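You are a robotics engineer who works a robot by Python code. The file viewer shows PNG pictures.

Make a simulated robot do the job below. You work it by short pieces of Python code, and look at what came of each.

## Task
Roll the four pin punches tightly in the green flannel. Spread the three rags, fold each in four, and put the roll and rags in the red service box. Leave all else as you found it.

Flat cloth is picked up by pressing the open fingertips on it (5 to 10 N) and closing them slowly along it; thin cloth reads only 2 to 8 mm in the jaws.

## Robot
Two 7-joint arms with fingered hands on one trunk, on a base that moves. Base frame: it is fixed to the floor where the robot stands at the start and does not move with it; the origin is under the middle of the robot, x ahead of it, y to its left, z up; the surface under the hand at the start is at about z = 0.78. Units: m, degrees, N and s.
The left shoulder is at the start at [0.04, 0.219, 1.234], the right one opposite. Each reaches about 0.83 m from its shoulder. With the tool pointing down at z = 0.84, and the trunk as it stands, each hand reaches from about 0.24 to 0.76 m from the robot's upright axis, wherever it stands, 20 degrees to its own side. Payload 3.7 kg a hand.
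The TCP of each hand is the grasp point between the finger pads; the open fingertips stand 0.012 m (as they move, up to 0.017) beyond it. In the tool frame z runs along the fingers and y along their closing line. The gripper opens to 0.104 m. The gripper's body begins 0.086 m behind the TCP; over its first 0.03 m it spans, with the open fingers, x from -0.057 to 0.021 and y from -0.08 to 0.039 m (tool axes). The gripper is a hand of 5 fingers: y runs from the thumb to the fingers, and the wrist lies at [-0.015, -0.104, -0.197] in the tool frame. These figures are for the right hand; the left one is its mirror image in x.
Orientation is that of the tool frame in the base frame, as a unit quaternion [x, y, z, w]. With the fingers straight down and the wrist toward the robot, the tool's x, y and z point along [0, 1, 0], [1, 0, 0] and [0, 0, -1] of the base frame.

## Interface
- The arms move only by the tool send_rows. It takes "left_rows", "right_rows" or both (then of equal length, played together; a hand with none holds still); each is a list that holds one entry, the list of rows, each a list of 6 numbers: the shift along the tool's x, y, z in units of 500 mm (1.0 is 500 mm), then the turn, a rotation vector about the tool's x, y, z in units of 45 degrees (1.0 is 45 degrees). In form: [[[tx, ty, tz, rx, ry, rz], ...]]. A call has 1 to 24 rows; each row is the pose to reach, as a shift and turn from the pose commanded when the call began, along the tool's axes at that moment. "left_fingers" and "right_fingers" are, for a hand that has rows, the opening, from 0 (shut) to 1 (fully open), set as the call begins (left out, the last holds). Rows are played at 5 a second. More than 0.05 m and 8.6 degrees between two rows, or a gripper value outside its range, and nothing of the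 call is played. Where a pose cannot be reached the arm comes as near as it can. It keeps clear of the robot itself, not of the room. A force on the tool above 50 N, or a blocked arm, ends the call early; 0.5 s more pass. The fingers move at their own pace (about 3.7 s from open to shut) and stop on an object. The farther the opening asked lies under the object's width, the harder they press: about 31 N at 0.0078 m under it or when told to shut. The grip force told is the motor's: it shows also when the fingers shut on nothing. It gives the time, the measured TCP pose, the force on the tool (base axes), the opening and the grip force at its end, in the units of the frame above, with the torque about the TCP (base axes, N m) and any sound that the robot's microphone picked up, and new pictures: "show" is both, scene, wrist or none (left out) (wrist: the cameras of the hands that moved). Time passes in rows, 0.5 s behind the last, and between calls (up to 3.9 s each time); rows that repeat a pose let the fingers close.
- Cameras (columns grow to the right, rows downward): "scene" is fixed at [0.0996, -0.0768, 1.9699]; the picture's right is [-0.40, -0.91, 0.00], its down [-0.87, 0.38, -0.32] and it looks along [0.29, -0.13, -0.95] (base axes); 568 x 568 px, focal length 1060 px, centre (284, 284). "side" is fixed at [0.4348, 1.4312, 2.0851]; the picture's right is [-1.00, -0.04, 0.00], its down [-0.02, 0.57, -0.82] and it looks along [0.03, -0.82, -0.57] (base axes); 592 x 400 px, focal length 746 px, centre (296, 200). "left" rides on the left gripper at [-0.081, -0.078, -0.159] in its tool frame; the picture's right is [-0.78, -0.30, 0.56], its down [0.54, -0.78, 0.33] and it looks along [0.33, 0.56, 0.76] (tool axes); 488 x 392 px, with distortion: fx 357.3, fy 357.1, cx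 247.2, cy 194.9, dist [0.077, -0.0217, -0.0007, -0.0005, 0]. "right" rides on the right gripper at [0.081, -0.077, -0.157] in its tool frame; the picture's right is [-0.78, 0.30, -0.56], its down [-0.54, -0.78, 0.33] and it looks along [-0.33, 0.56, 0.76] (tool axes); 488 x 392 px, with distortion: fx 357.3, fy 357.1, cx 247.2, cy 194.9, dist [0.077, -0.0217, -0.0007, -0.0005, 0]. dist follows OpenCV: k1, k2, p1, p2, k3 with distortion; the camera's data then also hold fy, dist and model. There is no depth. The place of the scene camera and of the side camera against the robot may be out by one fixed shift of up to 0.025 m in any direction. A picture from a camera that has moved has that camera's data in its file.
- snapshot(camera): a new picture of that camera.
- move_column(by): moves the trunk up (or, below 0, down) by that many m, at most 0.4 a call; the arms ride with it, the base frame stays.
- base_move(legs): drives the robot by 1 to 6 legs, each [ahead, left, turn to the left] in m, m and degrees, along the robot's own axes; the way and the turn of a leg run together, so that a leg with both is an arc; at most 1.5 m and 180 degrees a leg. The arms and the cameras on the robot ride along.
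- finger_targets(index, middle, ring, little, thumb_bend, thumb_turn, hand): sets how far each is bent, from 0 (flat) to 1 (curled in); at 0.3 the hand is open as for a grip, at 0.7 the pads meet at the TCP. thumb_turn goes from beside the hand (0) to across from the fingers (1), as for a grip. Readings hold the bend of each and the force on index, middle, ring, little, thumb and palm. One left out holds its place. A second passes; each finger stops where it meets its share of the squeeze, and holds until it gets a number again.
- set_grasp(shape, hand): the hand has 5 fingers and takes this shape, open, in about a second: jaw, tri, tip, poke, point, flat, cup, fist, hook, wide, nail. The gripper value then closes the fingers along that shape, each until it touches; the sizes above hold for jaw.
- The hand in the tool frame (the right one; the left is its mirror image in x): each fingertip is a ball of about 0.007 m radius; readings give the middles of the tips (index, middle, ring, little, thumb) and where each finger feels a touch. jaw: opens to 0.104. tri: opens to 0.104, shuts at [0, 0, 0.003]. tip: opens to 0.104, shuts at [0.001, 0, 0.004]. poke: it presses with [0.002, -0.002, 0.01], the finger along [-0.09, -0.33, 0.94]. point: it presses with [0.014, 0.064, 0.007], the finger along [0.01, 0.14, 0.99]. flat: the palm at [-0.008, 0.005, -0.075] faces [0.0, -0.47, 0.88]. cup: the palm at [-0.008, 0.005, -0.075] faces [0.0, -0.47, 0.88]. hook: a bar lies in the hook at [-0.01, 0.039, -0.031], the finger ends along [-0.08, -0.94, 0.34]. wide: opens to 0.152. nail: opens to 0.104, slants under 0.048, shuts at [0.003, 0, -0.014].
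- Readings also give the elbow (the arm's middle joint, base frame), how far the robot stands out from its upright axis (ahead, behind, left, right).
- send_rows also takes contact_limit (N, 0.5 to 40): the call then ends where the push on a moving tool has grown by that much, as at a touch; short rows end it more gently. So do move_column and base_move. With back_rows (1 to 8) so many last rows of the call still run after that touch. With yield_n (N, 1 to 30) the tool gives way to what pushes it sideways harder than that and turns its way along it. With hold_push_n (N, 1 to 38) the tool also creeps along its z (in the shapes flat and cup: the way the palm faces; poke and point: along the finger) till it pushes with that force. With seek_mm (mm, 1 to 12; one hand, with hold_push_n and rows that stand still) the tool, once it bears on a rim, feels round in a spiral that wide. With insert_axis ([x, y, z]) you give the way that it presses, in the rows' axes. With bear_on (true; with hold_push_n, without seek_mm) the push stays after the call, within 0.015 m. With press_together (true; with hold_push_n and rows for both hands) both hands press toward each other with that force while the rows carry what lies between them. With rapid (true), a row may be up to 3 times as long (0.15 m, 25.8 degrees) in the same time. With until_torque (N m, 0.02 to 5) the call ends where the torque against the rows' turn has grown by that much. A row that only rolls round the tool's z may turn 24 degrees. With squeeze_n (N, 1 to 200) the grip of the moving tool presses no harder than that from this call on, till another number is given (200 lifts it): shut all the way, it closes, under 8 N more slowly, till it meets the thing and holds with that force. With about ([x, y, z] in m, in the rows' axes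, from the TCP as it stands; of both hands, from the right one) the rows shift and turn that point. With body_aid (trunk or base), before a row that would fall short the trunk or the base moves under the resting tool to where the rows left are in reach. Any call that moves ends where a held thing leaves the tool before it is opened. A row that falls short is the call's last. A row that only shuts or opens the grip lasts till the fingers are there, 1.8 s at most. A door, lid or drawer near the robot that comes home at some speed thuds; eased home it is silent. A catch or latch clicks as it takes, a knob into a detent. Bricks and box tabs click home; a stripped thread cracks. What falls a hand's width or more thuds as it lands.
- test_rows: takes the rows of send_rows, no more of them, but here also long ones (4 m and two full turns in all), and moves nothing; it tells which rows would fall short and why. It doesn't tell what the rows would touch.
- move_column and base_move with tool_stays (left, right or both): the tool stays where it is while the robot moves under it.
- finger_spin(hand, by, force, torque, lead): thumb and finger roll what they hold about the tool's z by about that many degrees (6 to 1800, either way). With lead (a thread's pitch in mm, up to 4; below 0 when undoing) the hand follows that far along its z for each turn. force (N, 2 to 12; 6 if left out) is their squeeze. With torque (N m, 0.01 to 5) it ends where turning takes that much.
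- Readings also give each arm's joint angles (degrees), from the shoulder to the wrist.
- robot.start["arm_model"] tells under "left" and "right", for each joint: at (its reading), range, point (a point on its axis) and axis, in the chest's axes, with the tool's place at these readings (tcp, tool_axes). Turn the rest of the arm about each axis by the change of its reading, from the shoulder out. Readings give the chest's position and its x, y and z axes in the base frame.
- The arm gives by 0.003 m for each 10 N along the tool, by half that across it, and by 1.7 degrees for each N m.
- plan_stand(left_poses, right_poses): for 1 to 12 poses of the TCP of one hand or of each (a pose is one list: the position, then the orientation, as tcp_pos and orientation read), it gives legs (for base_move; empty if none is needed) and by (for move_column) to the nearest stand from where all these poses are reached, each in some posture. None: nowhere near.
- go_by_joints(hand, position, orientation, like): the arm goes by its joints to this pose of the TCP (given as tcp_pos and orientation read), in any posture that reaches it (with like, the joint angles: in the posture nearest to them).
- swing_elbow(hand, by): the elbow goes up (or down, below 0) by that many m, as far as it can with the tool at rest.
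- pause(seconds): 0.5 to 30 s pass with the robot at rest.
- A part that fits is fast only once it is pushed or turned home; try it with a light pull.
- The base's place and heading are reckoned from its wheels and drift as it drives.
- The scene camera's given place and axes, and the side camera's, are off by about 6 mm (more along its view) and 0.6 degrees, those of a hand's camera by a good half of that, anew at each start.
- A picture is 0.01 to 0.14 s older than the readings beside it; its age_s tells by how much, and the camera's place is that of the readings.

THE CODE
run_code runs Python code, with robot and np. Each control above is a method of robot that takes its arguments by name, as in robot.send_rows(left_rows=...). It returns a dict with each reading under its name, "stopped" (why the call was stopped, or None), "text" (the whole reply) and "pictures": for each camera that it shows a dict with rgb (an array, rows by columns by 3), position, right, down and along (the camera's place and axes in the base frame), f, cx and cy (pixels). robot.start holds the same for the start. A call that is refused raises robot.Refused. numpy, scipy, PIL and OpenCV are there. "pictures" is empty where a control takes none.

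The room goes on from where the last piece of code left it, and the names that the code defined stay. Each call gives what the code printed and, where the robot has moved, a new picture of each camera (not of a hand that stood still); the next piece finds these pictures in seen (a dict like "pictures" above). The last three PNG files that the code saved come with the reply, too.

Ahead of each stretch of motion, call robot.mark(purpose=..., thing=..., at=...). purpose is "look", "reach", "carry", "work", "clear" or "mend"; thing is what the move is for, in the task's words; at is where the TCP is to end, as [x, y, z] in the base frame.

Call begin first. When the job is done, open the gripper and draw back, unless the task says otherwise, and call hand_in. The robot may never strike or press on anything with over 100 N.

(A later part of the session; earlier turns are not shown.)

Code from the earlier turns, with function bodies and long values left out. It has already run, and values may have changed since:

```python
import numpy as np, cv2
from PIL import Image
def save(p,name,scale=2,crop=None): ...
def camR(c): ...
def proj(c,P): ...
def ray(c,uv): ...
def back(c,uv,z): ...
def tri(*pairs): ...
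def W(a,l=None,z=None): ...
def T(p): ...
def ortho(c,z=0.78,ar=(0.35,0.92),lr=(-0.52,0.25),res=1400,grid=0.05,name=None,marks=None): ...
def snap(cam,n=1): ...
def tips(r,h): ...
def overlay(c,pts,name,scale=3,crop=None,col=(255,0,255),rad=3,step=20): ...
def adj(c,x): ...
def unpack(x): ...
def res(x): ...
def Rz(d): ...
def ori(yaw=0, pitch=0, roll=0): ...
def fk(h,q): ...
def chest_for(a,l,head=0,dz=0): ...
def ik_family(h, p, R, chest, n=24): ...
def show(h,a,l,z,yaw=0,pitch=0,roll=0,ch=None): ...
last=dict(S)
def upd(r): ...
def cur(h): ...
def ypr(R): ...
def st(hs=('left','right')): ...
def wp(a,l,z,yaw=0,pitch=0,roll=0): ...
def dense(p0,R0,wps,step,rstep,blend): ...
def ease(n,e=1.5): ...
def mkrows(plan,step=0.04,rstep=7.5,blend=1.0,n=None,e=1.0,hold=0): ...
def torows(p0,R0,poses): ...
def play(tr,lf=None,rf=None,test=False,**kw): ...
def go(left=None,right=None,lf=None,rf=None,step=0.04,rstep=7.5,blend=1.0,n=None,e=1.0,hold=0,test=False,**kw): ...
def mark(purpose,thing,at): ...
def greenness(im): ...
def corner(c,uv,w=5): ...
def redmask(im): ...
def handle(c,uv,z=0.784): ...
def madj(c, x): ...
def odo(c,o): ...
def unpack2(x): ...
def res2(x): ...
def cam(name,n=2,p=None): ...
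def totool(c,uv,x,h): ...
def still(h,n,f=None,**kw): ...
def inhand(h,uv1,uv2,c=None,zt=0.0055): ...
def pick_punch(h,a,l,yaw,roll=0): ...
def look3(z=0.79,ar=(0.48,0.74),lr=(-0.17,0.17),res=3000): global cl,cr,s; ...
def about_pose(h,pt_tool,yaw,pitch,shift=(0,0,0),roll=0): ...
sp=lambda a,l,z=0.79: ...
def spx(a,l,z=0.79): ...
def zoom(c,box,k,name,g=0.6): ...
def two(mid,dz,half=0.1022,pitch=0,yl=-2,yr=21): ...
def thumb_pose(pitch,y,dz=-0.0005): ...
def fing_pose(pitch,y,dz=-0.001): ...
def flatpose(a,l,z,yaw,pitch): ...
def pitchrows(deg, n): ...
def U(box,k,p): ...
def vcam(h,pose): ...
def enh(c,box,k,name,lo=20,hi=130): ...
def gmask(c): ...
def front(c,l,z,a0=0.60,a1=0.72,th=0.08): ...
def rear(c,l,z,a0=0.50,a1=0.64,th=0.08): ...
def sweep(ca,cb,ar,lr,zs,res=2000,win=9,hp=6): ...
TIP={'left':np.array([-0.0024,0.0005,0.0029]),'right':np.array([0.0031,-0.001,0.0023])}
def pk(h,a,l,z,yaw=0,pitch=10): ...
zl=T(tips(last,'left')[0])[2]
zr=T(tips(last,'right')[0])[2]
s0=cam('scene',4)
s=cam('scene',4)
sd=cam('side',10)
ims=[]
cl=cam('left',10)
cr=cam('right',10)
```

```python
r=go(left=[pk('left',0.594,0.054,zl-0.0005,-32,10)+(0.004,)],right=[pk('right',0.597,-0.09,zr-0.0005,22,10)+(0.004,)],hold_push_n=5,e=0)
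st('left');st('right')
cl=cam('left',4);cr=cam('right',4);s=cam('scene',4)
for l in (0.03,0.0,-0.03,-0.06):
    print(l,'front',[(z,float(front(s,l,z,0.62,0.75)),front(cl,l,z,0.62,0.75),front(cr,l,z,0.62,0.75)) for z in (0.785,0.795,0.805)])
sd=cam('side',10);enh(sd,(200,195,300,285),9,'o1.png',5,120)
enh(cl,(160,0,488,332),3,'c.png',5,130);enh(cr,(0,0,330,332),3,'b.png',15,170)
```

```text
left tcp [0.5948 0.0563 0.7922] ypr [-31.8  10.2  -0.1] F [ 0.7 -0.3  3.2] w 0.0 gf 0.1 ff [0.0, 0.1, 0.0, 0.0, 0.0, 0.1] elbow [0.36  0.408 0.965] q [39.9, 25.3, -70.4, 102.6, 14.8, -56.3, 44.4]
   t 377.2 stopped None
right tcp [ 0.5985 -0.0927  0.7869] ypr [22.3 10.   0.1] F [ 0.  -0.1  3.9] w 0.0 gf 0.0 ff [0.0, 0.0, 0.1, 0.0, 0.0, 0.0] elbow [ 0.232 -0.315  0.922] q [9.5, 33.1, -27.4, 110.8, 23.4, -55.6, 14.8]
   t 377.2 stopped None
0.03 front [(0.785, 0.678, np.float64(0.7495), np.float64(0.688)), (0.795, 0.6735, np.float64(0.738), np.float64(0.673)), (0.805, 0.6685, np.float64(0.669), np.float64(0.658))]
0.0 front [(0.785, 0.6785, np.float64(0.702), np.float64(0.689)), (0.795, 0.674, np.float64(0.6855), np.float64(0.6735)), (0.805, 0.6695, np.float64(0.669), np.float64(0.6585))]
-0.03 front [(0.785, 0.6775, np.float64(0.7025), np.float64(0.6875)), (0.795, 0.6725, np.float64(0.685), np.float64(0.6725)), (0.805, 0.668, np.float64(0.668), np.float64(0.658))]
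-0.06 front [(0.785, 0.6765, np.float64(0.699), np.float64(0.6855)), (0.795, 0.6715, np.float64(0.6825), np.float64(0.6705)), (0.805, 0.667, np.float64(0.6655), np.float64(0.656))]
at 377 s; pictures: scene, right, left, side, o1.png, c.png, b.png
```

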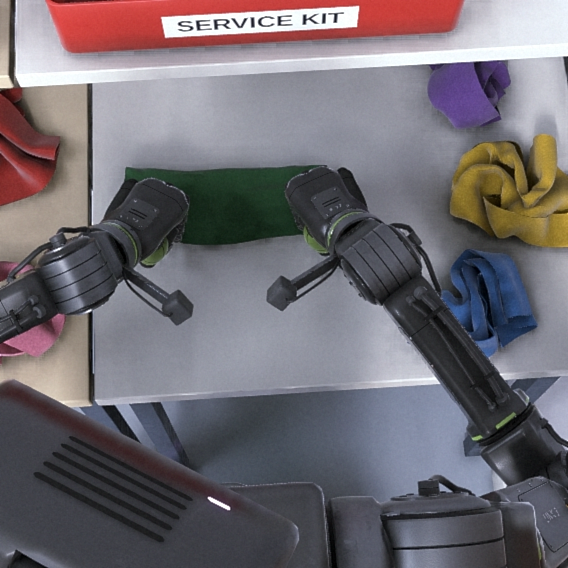

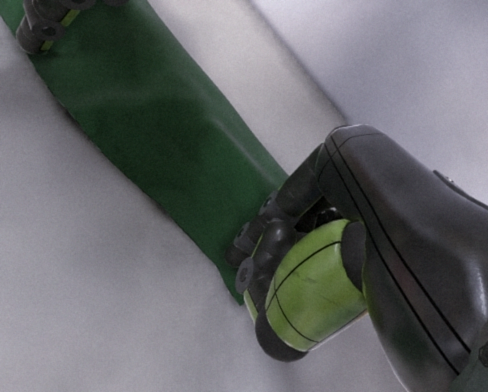

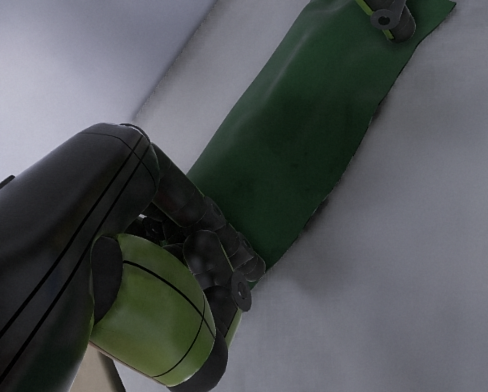

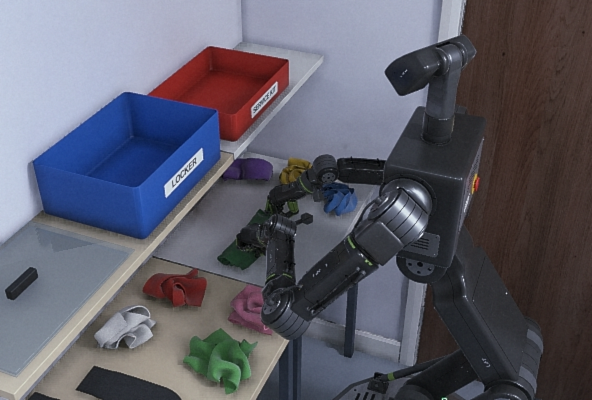

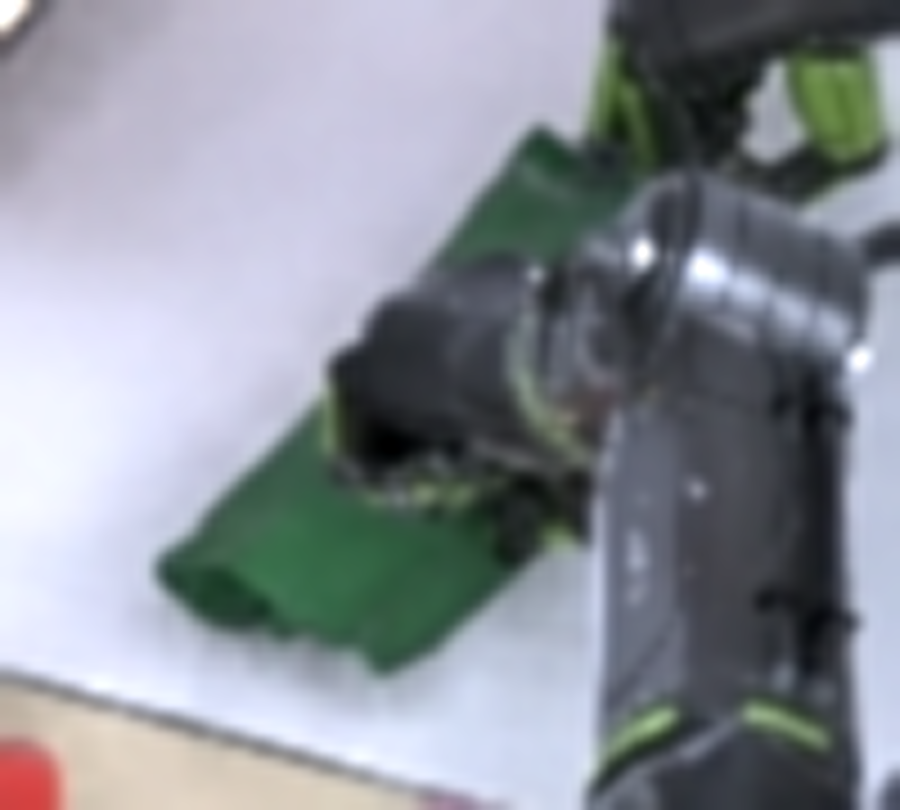

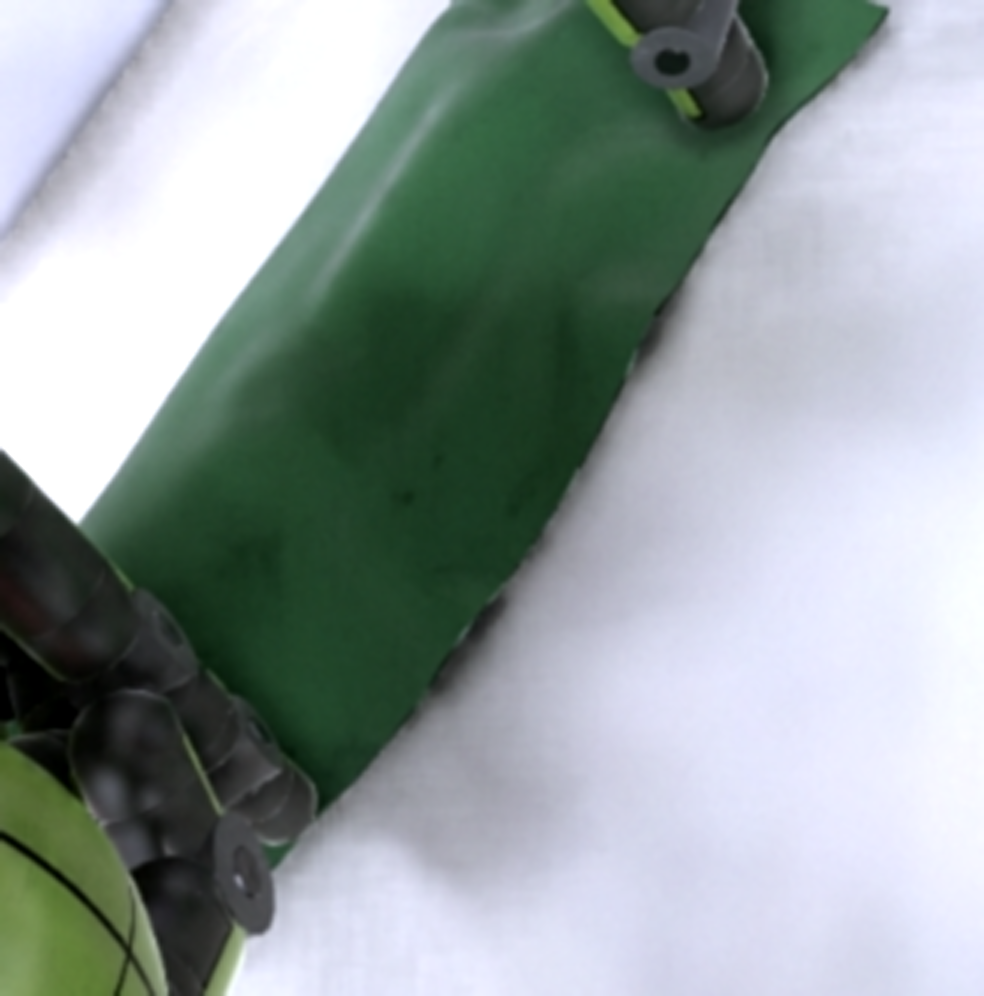

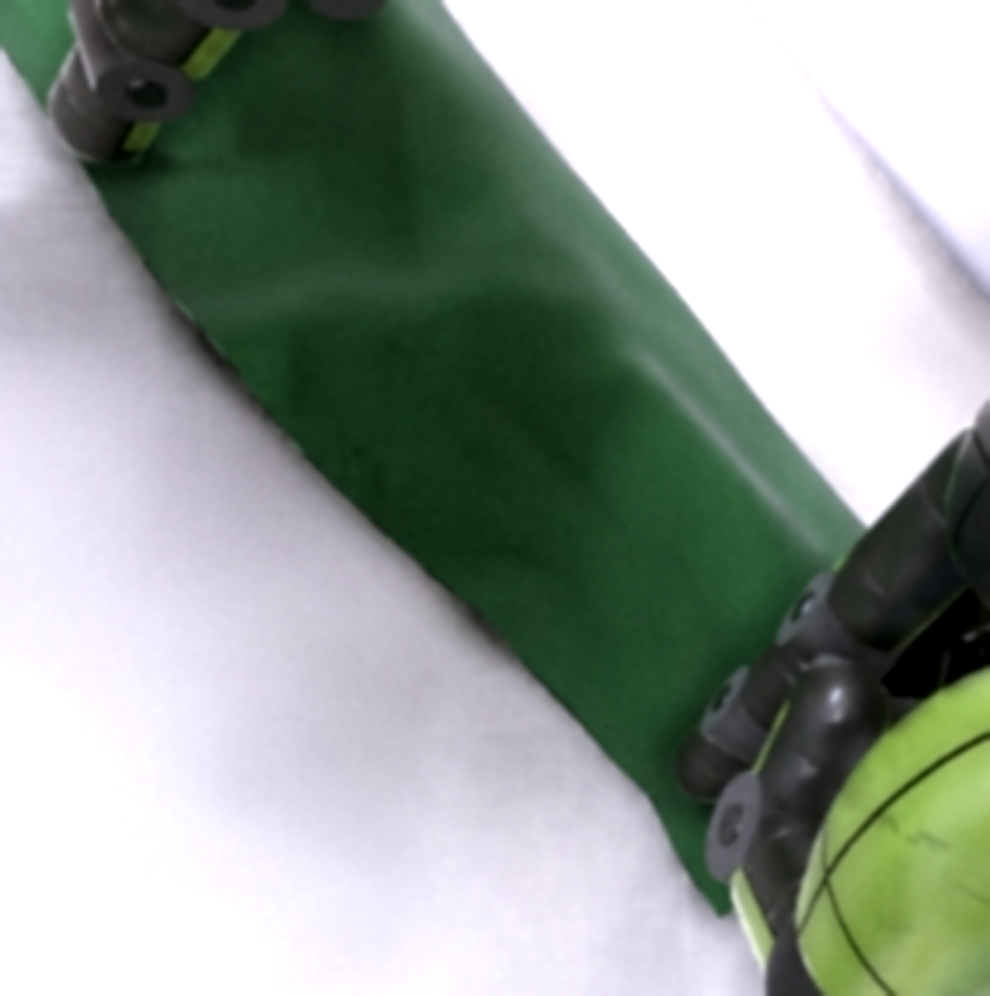

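```python
mark('reach','roll of punches in the green flannel',[0.642,-0.103,0.80])
r=go(left=[pk('left',0.594,0.056,0.806,-32,10)+(0.012,),wp(0.61,0.085,0.84,-20,8),wp(0.645,0.108,0.842,-8,6)],right=[pk('right',0.597,-0.091,0.801,22,10)+(0.012,),wp(0.612,-0.10,0.834,14,8),wp(0.64,-0.108,0.837,8,6)])
upd(robot.set_grasp(shape='jaw',hand='right'));upd(robot.set_grasp(shape='jaw',hand='left'))
r=go(left=[wp(0.648,0.105,0.83,-8,6)],right=[wp(0.642,-0.105,0.825,8,6)],lf=0.22,rf=0.22,n=8)
st('left');st('right')
cl=cam('left',4);cr=cam('right',4);s=cam('scene',4);sd=cam('side',6)
enh(cl,(160,30,488,362),3,'c.png',5,130);enh(cr,(0,30,330,362),3,'b.png',15,170);ortho(s,0.79,ar=(0.54,0.76),lr=(-0.15,0.15),res=3500,grid=0.02,name='o1.png')
```

```text
left tcp [0.6485 0.1055 0.8301] ypr [-7.7  6.  -0. ] F [ 0.1 -0.3  0.1] w 0.0231 gf 0.1 ff [0.1, 0.0, 0.1, 0.0, 0.1, 0.0] elbow [0.381 0.39  0.975] q [43.9, 21.6, -63.3, 99.6, 13.2, -75.9, 56.7]
   t 384.4 stopped None
right tcp [ 0.642  -0.1053  0.8245] ypr [ 7.9  6.  -0.1] F [-0.   0.3 -0.1] w 0.0213 gf 0.1 ff [0.0, 0.1, 0.1, 0.0, 0.0, 0.0] elbow [ 0.281 -0.281  0.92 ] q [19.0, 26.1, -25.9, 108.0, 15.7, -72.3, 24.8]
   t 384.4 stopped None
at 384 s; pictures: scene, right, left, side, c.png, b.png, o1.png
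```

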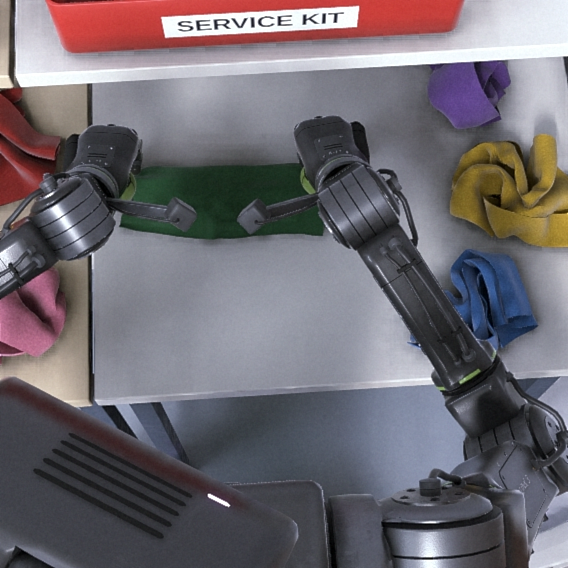

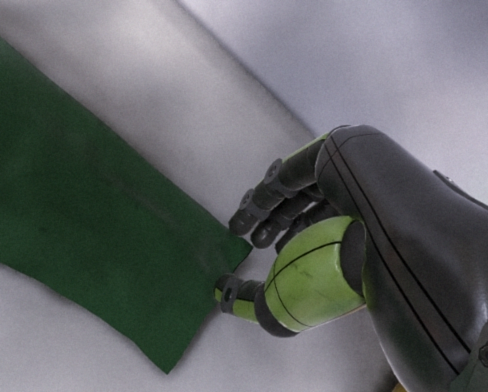

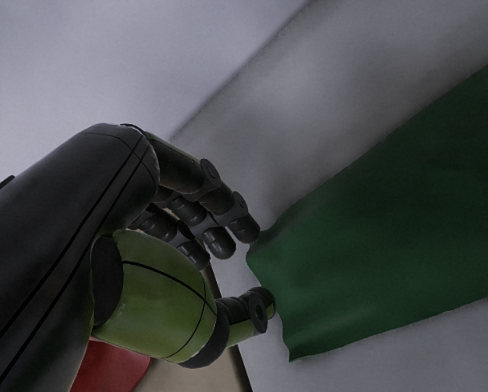

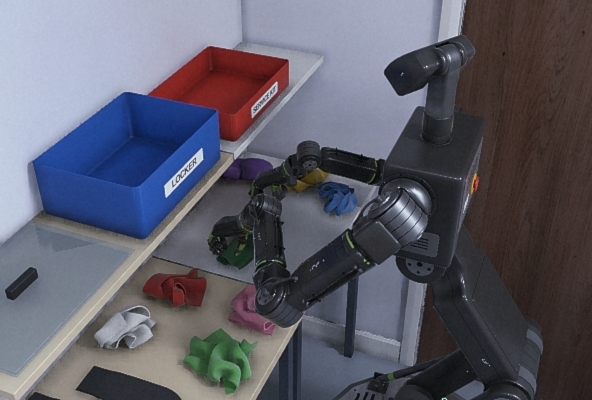

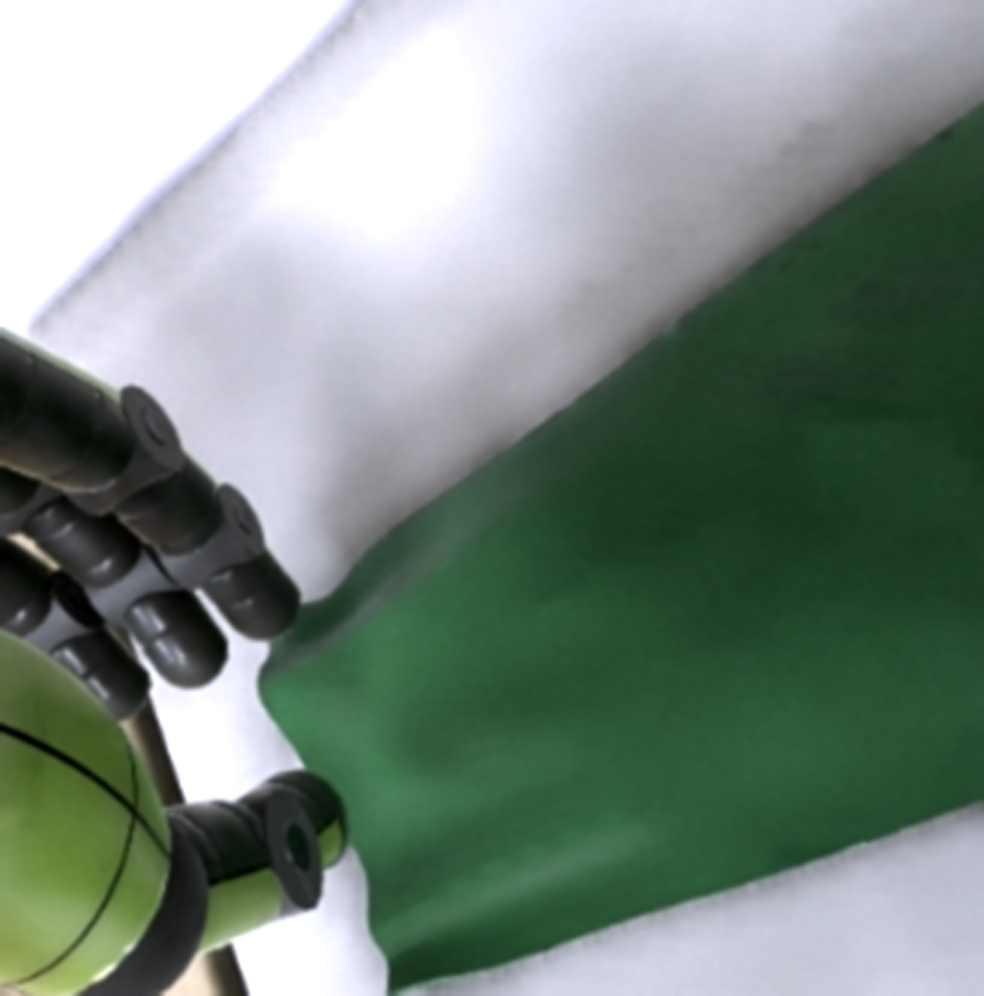

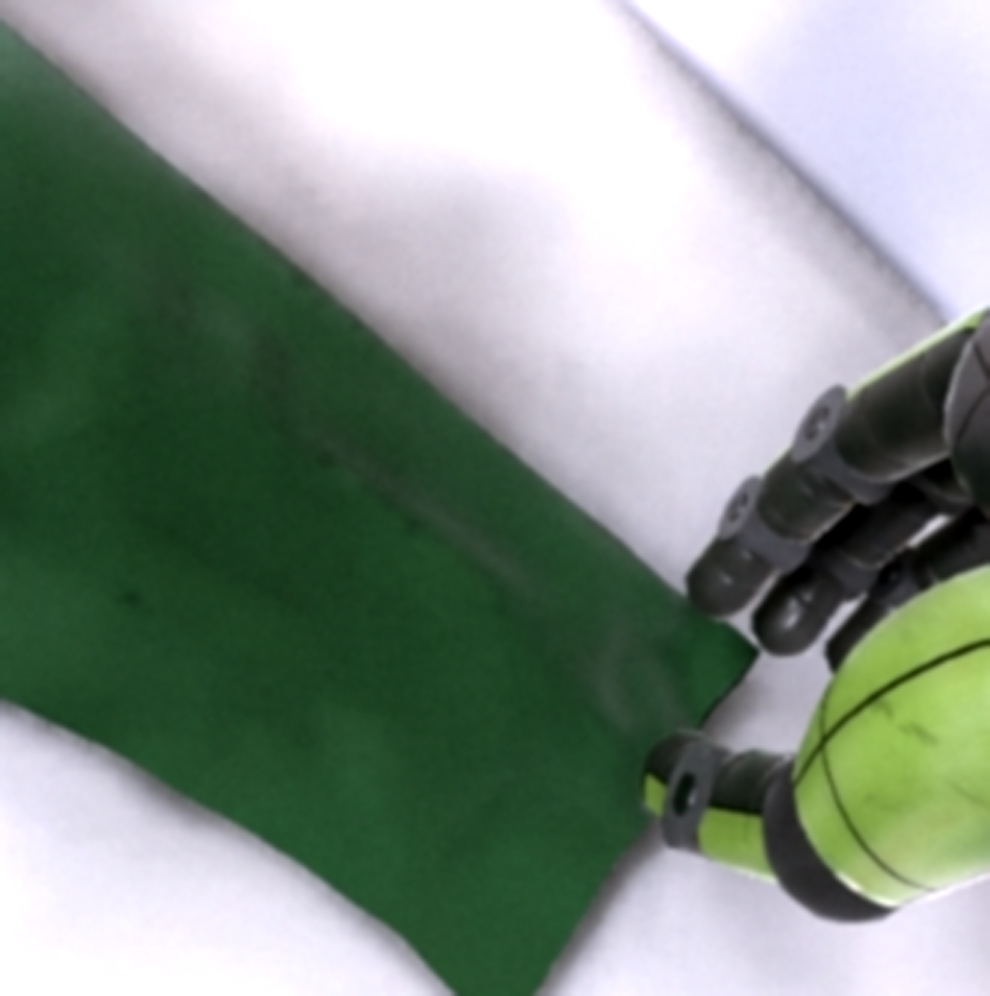

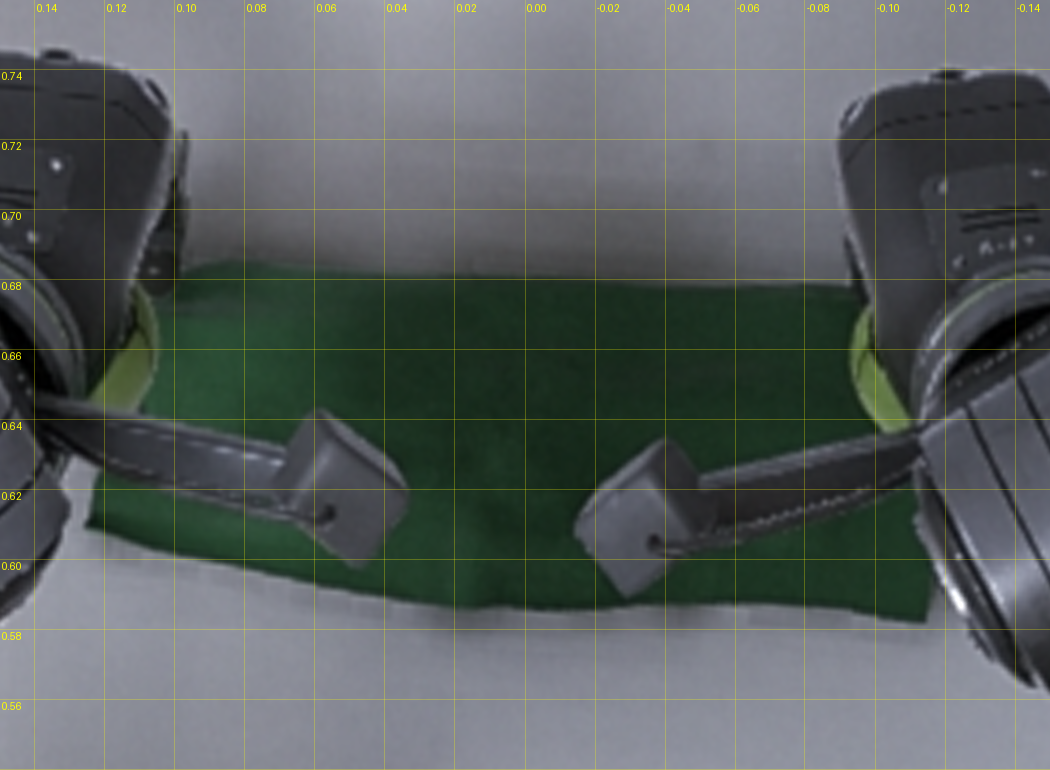

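```python
mark('work','roll of punches in the green flannel',[0.652,-0.102,0.792])
r=go(left=[wp(0.648,0.104,0.7995,-8,6)+(0.007,)],right=[wp(0.641,-0.103,0.7945,8,6)+(0.007,)])
r=still(['left','right'],3,None,hold_push_n=6);st('left');st('right')
ok=T(cur('left')[0])[2]<0.80 and T(cur('right')[0])[2]<0.796
if ok:
    rows=[[0,0.009*min(1,(i+1)/5)/0.5,0,0,0,0] for i in range(7)]
    r=upd(robot.send_rows(left_rows=[rows],right_rows=[rows],left_fingers=0.0,right_fingers=0.0,hold_push_n=6,squeeze_n=22));st('left');st('right')
cl=cam('left',4);cr=cam('right',4)
enh(cl,(160,60,488,392),3,'c.png',5,130);enh(cr,(0,60,330,392),3,'b.png',15,170)
```

```text
left tcp [0.6481 0.1033 0.7961] ypr [-8.3  6.  -0.1] F [-0.5 -0.5  5.5] w 0.0237 gf 0.0 ff [0.0, 0.0, 0.0, 0.1, 0.0, 0.0] elbow [0.371 0.386 0.964] q [41.2, 20.8, -64.4, 95.2, 10.5, -70.4, 57.0]
   t 387.0 stopped None
right tcp [ 0.6415 -0.1025  0.7928] ypr [ 7.9  6.  -0.1] F [-0.8  0.4  5.6] w 0.0213 gf 0.0 ff [0.1, 0.1, 0.0, 0.0, 0.0, 0.0] elbow [ 0.271 -0.275  0.913] q [16.8, 25.1, -26.8, 103.9, 13.5, -66.8, 24.8]
   t 387.0 stopped None
left tcp [0.6578 0.1017 0.7973] ypr [-8.3  6.2 -0.2] F [-0.7 -1.1  5.1] w 0.0 gf 21.7 ff [0.0, 0.0, 0.0, 0.0, 0.1, 0.0] elbow [0.376 0.381 0.966] q [42.0, 20.0, -64.0, 93.2, 11.0, -69.5, 56.3]
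   t 388.9 stopped None
right tcp [ 0.6512 -0.1005  0.7922] ypr [7.9 6.2 0. ] F [-0.7  0.7  5.1] w 0.0 gf 21.9 ff [0.1, 0.1, 0.0, 0.0, 0.1, 0.0] elbow [ 0.278 -0.271  0.914] q [18.2, 24.3, -27.1, 101.8, 13.5, -66.2, 24.3]
   t 388.9 stopped None
at 389 s; pictures: scene, right, left, side, c.png, b.png
```

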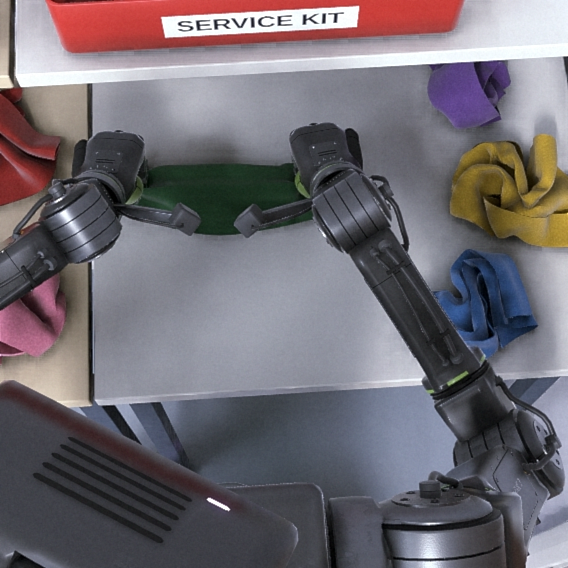

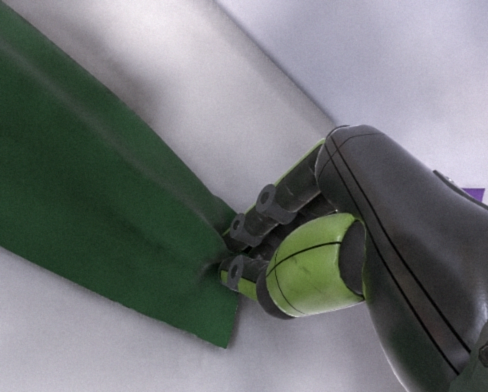

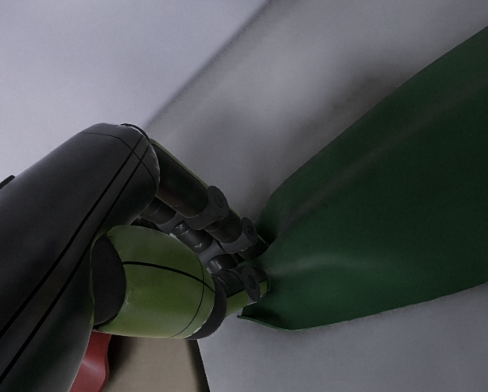

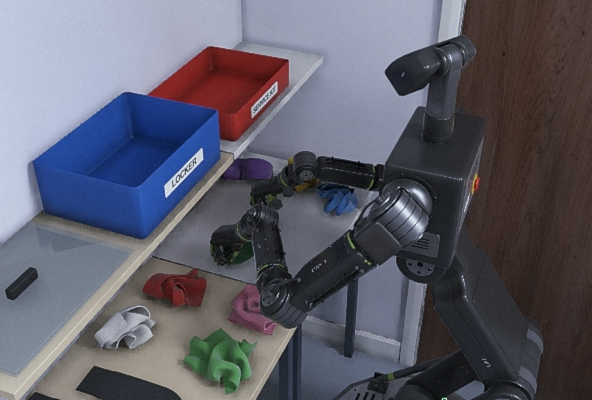

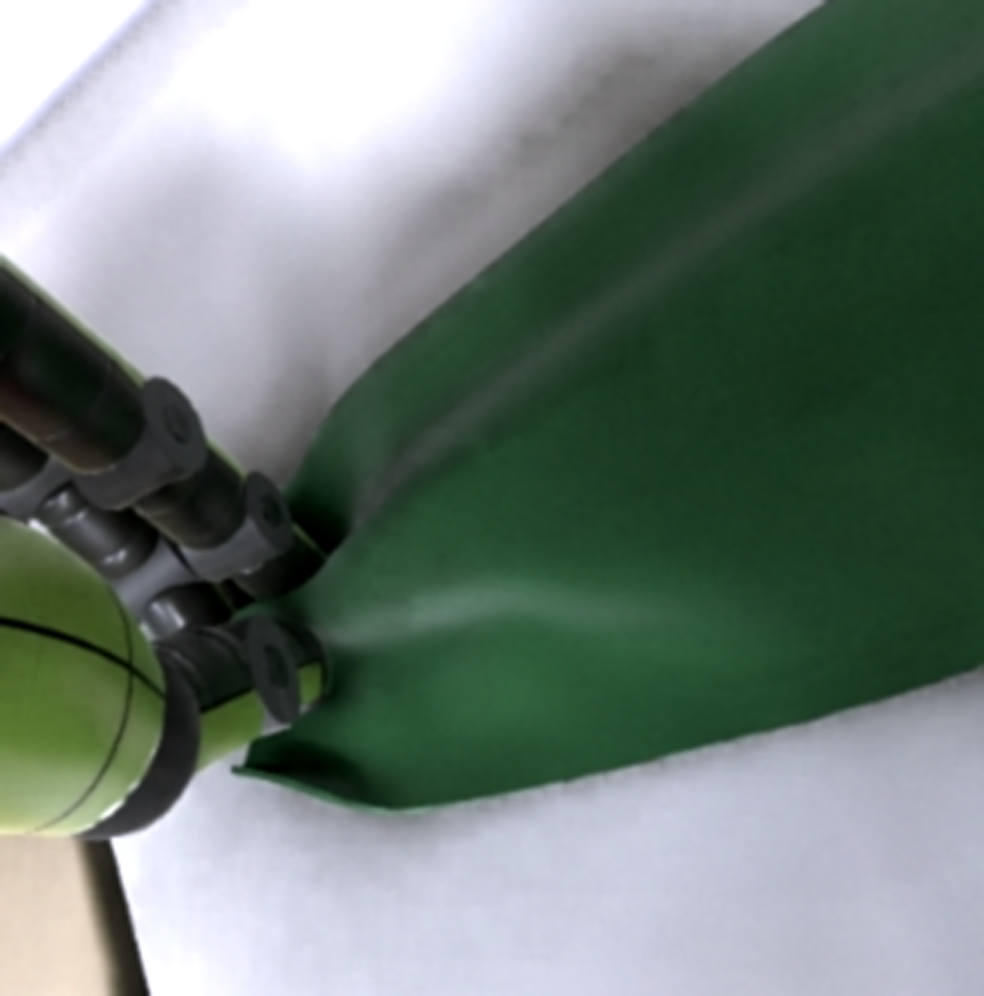

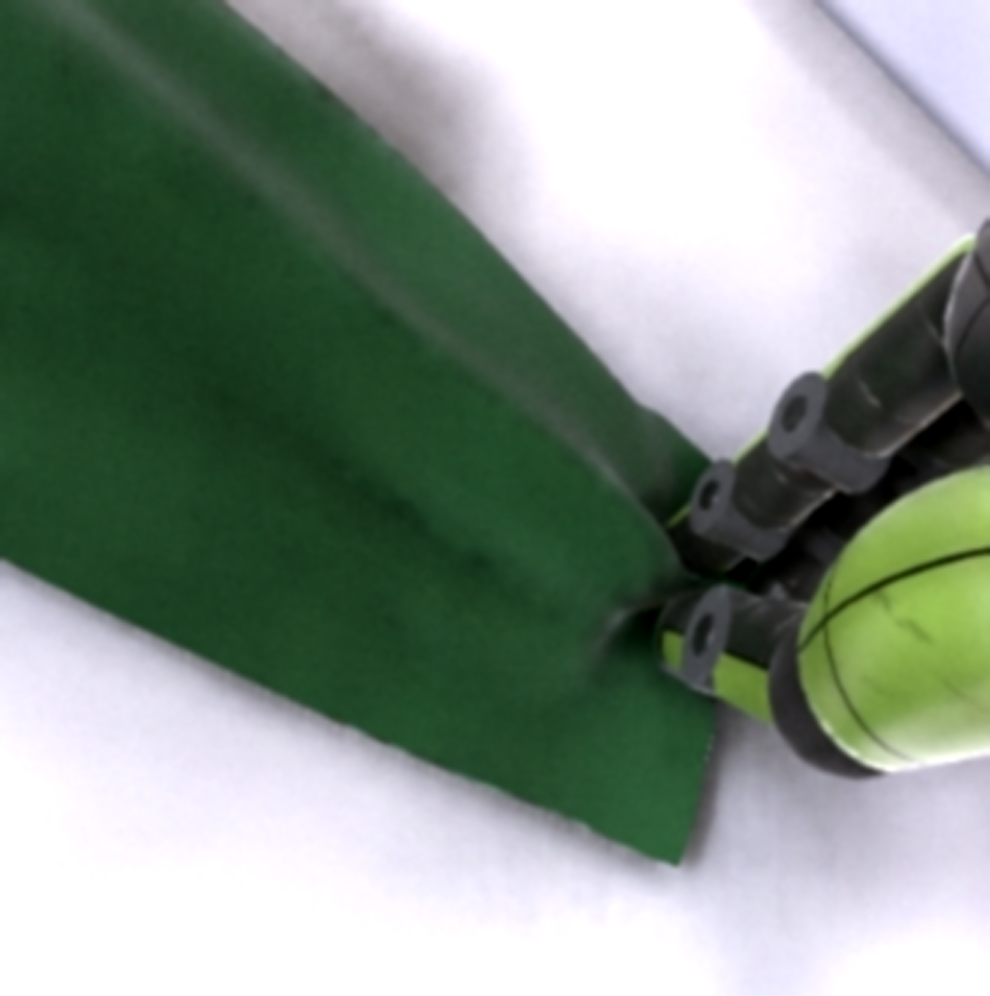

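```python
mark('work','roll of punches in the green flannel',[0.672,-0.10,0.838])
r=go(left=[wp(0.661,0.101,0.82,-8,0,-1)+(0.007,),wp(0.673,0.101,0.842,-8,-6,-3)+(0.007,)],right=[wp(0.658,-0.1005,0.816,8,0,1)+(0.007,),wp(0.673,-0.1005,0.838,8,-6,3)+(0.007,)],e=0);st('left');st('right')
cl=cam('left',4);cr=cam('right',4)
enh(cl,(160,60,488,392),3,'c.png',5,130);enh(cr,(0,60,330,392),3,'b.png',15,170)
```

```text
left tcp [0.6729 0.1015 0.8388] ypr [-7.5 -6.1 -2.8] F [-0.6 -1.  -0.9] w 0.0 gf 22.3 ff [0.1, 0.0, 0.0, 0.0, 0.0, 0.0] elbow [0.411 0.363 0.997] q [50.2, 16.4, -58.3, 86.6, 29.1, -79.1, 47.7]
   t 390.9 stopped None
right tcp [ 0.6723 -0.1007  0.8356] ypr [ 7.9 -6.2  3.1] F [ 0.   1.1 -0.8] w 0.0 gf 22.2 ff [0.1, 0.1, 0.0, 0.0, 0.0, 0.0] elbow [ 0.343 -0.258  0.944] q [32.1, 21.8, -26.0, 94.0, 26.0, -83.1, 20.4]
   t 390.9 stopped None
at 391 s; pictures: scene, right, left, side, c.png, b.png
```

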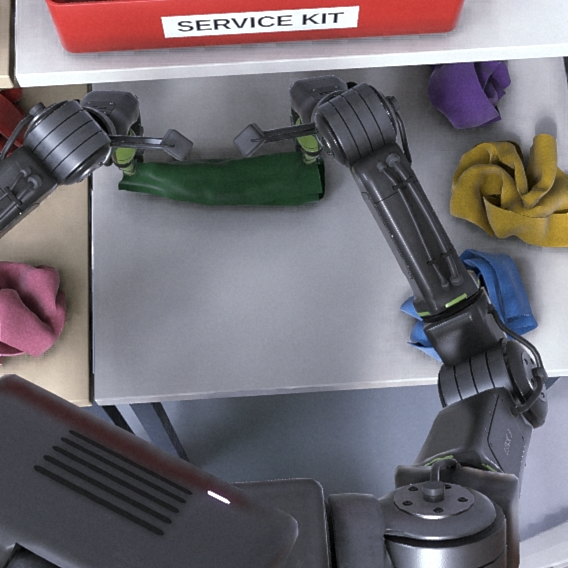

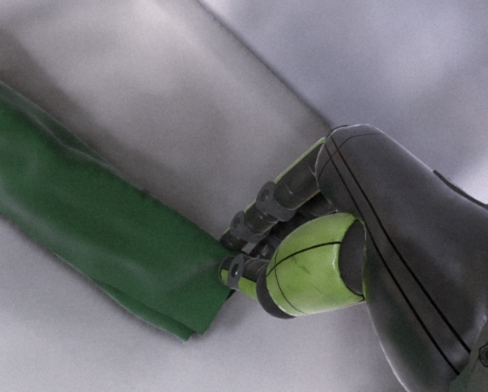

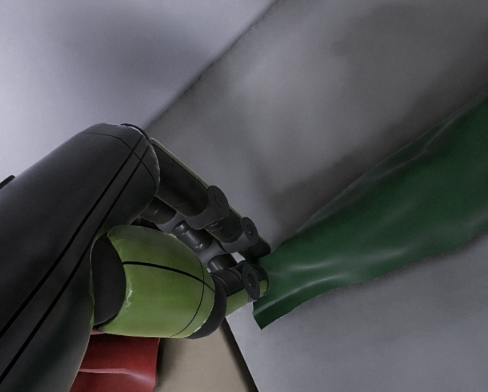

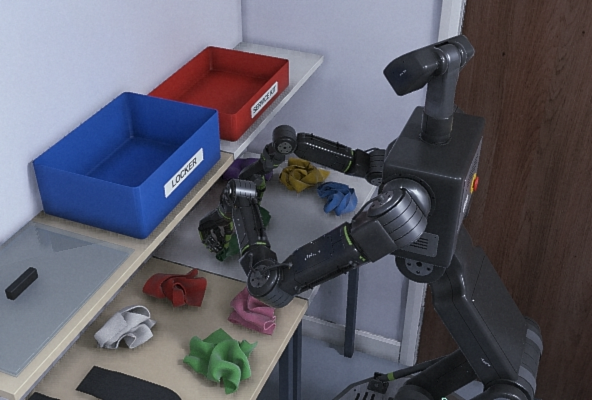

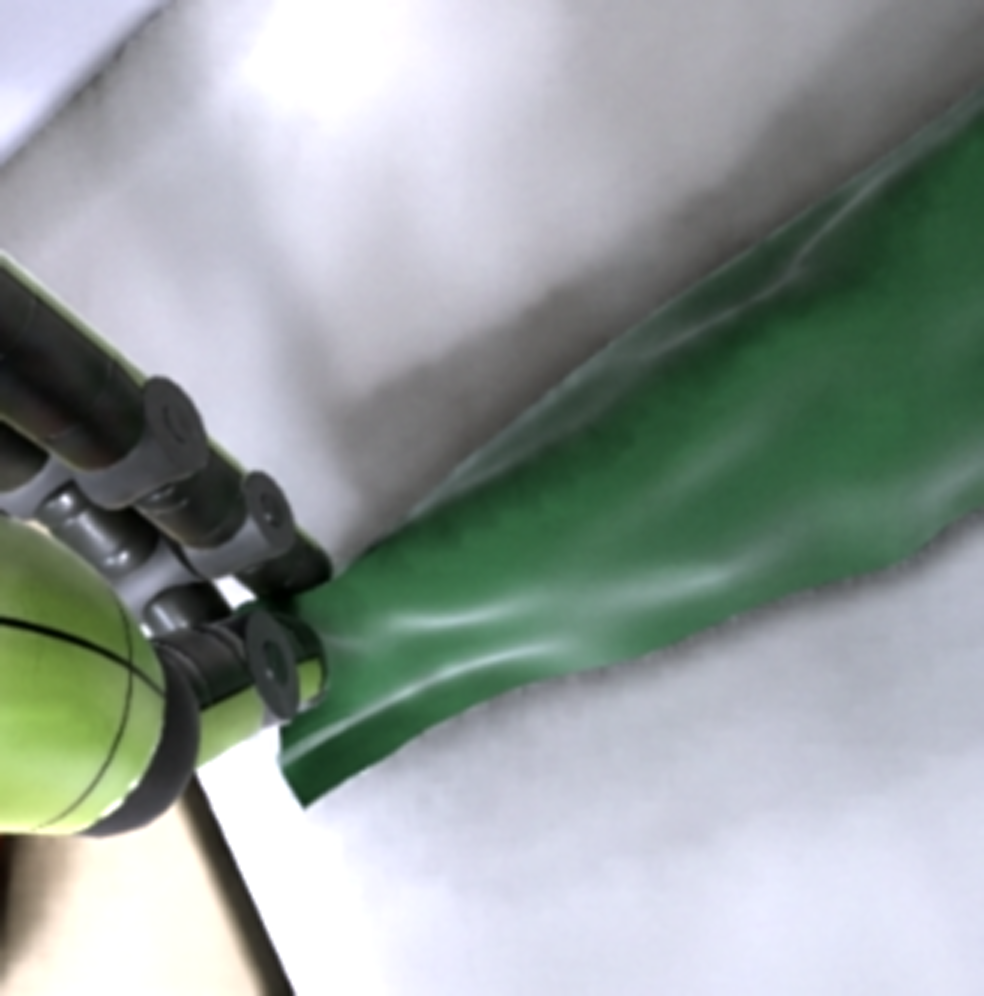

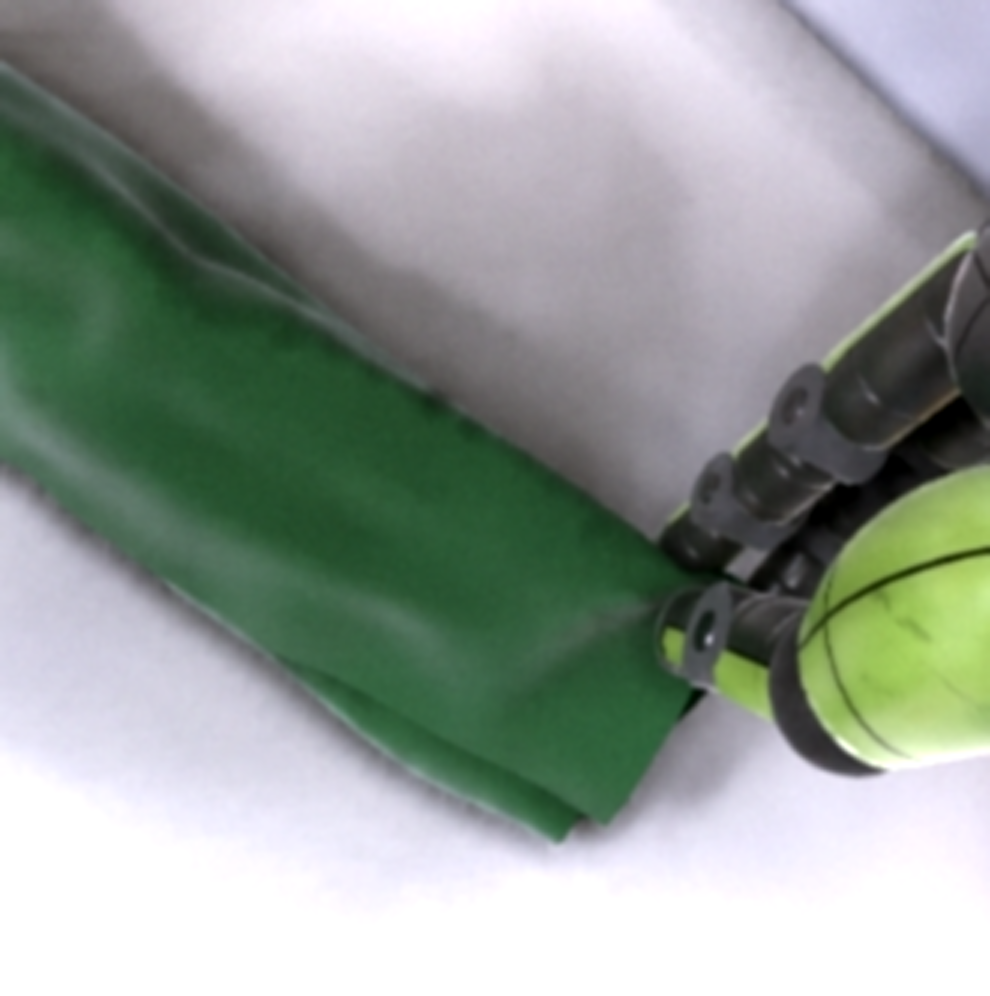

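```python
s=cam('scene',8);sd=cam('side',8)
zoom(s,(100,120,350,230),5,'o1.png',0.5);enh(sd,(190,190,300,285),8,'b.png',5,120)
br=(0,60)
for z in (0.78,0.79,0.80):
    print(z,np.round(T(back(cr,U(br,3,(560,840)),z)),3),np.round(T(back(cr,U(br,3,(605,825)),z)),3))
for l in (0.06,0.03,0.0,-0.03,-0.06,-0.09):
    print(l,'rear',[(z,rear(s,l,z,0.58,0.7),rear(cl,l,z,0.58,0.7),rear(cr,l,z,0.58,0.7)) for z in (0.78,0.79,0.80)])
for l in (0.03,0.0,-0.03):
    print(l,'front',[(z,float(front(s,l,z,0.62,0.75)),front(cl,l,z,0.62,0.75),front(cr,l,z,0.62,0.75)) for z in (0.785,0.80,0.815)])
```

```text
0.78 [ 0.628 -0.118  0.78 ] [ 0.635 -0.125  0.78 ]
0.79 [ 0.627 -0.114  0.79 ] [ 0.634 -0.121  0.79 ]
0.8 [ 0.626 -0.111  0.8  ] [ 0.632 -0.117  0.8  ]
0.06 rear [(0.78, 0.6435, 0.642, None), (0.79, 0.639, 0.6405, None), (0.8, 0.635, 0.6395, None)]
0.03 rear [(0.78, 0.636, 0.636, 0.6555), (0.79, 0.632, 0.635, 0.6565), (0.8, 0.628, 0.6335, 0.6575)]
0.0 rear [(0.78, 0.633, 0.632, 0.631), (0.79, 0.6285, 0.6305, 0.63), (0.8, 0.6245, 0.6295, 0.6285)]
-0.03 rear [(0.78, 0.63, 0.663, 0.6285), (0.79, 0.6255, 0.664, 0.6275), (0.8, 0.6215, 0.6645, 0.626)]
-0.06 rear [(0.78, 0.628, None, 0.626), (0.79, 0.6235, None, 0.625), (0.8, 0.619, None, 0.6235)]
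-0.09 rear [(0.78, 0.6265, None, 0.625), (0.79, 0.6225, None, 0.624), (0.8, 0.618, None, 0.623)]
0.03 front [(0.785, 0.691, np.float64(0.692), np.float64(0.689)), (0.8, 0.684, np.float64(0.686), np.float64(0.683)), (0.815, 0.677, np.float64(0.68), np.float64(0.6755))]
0.0 front [(0.785, 0.692, np.float64(0.693), np.float64(0.6885)), (0.8, 0.6845, np.float64(0.6865), np.float64(0.6825)), (0.815, 0.6775, np.float64(0.68), np.float64(0.6765))]
-0.03 front [(0.785, 0.692, np.float64(0.6905), np.float64(0.686)), (0.8, 0.6845, np.float64(0.684), np.float64(0.68)), (0.815, 0.6775, np.float64(0.678), np.float64(0.674))]
at 391 s; pictures: o1.png, b.png
```

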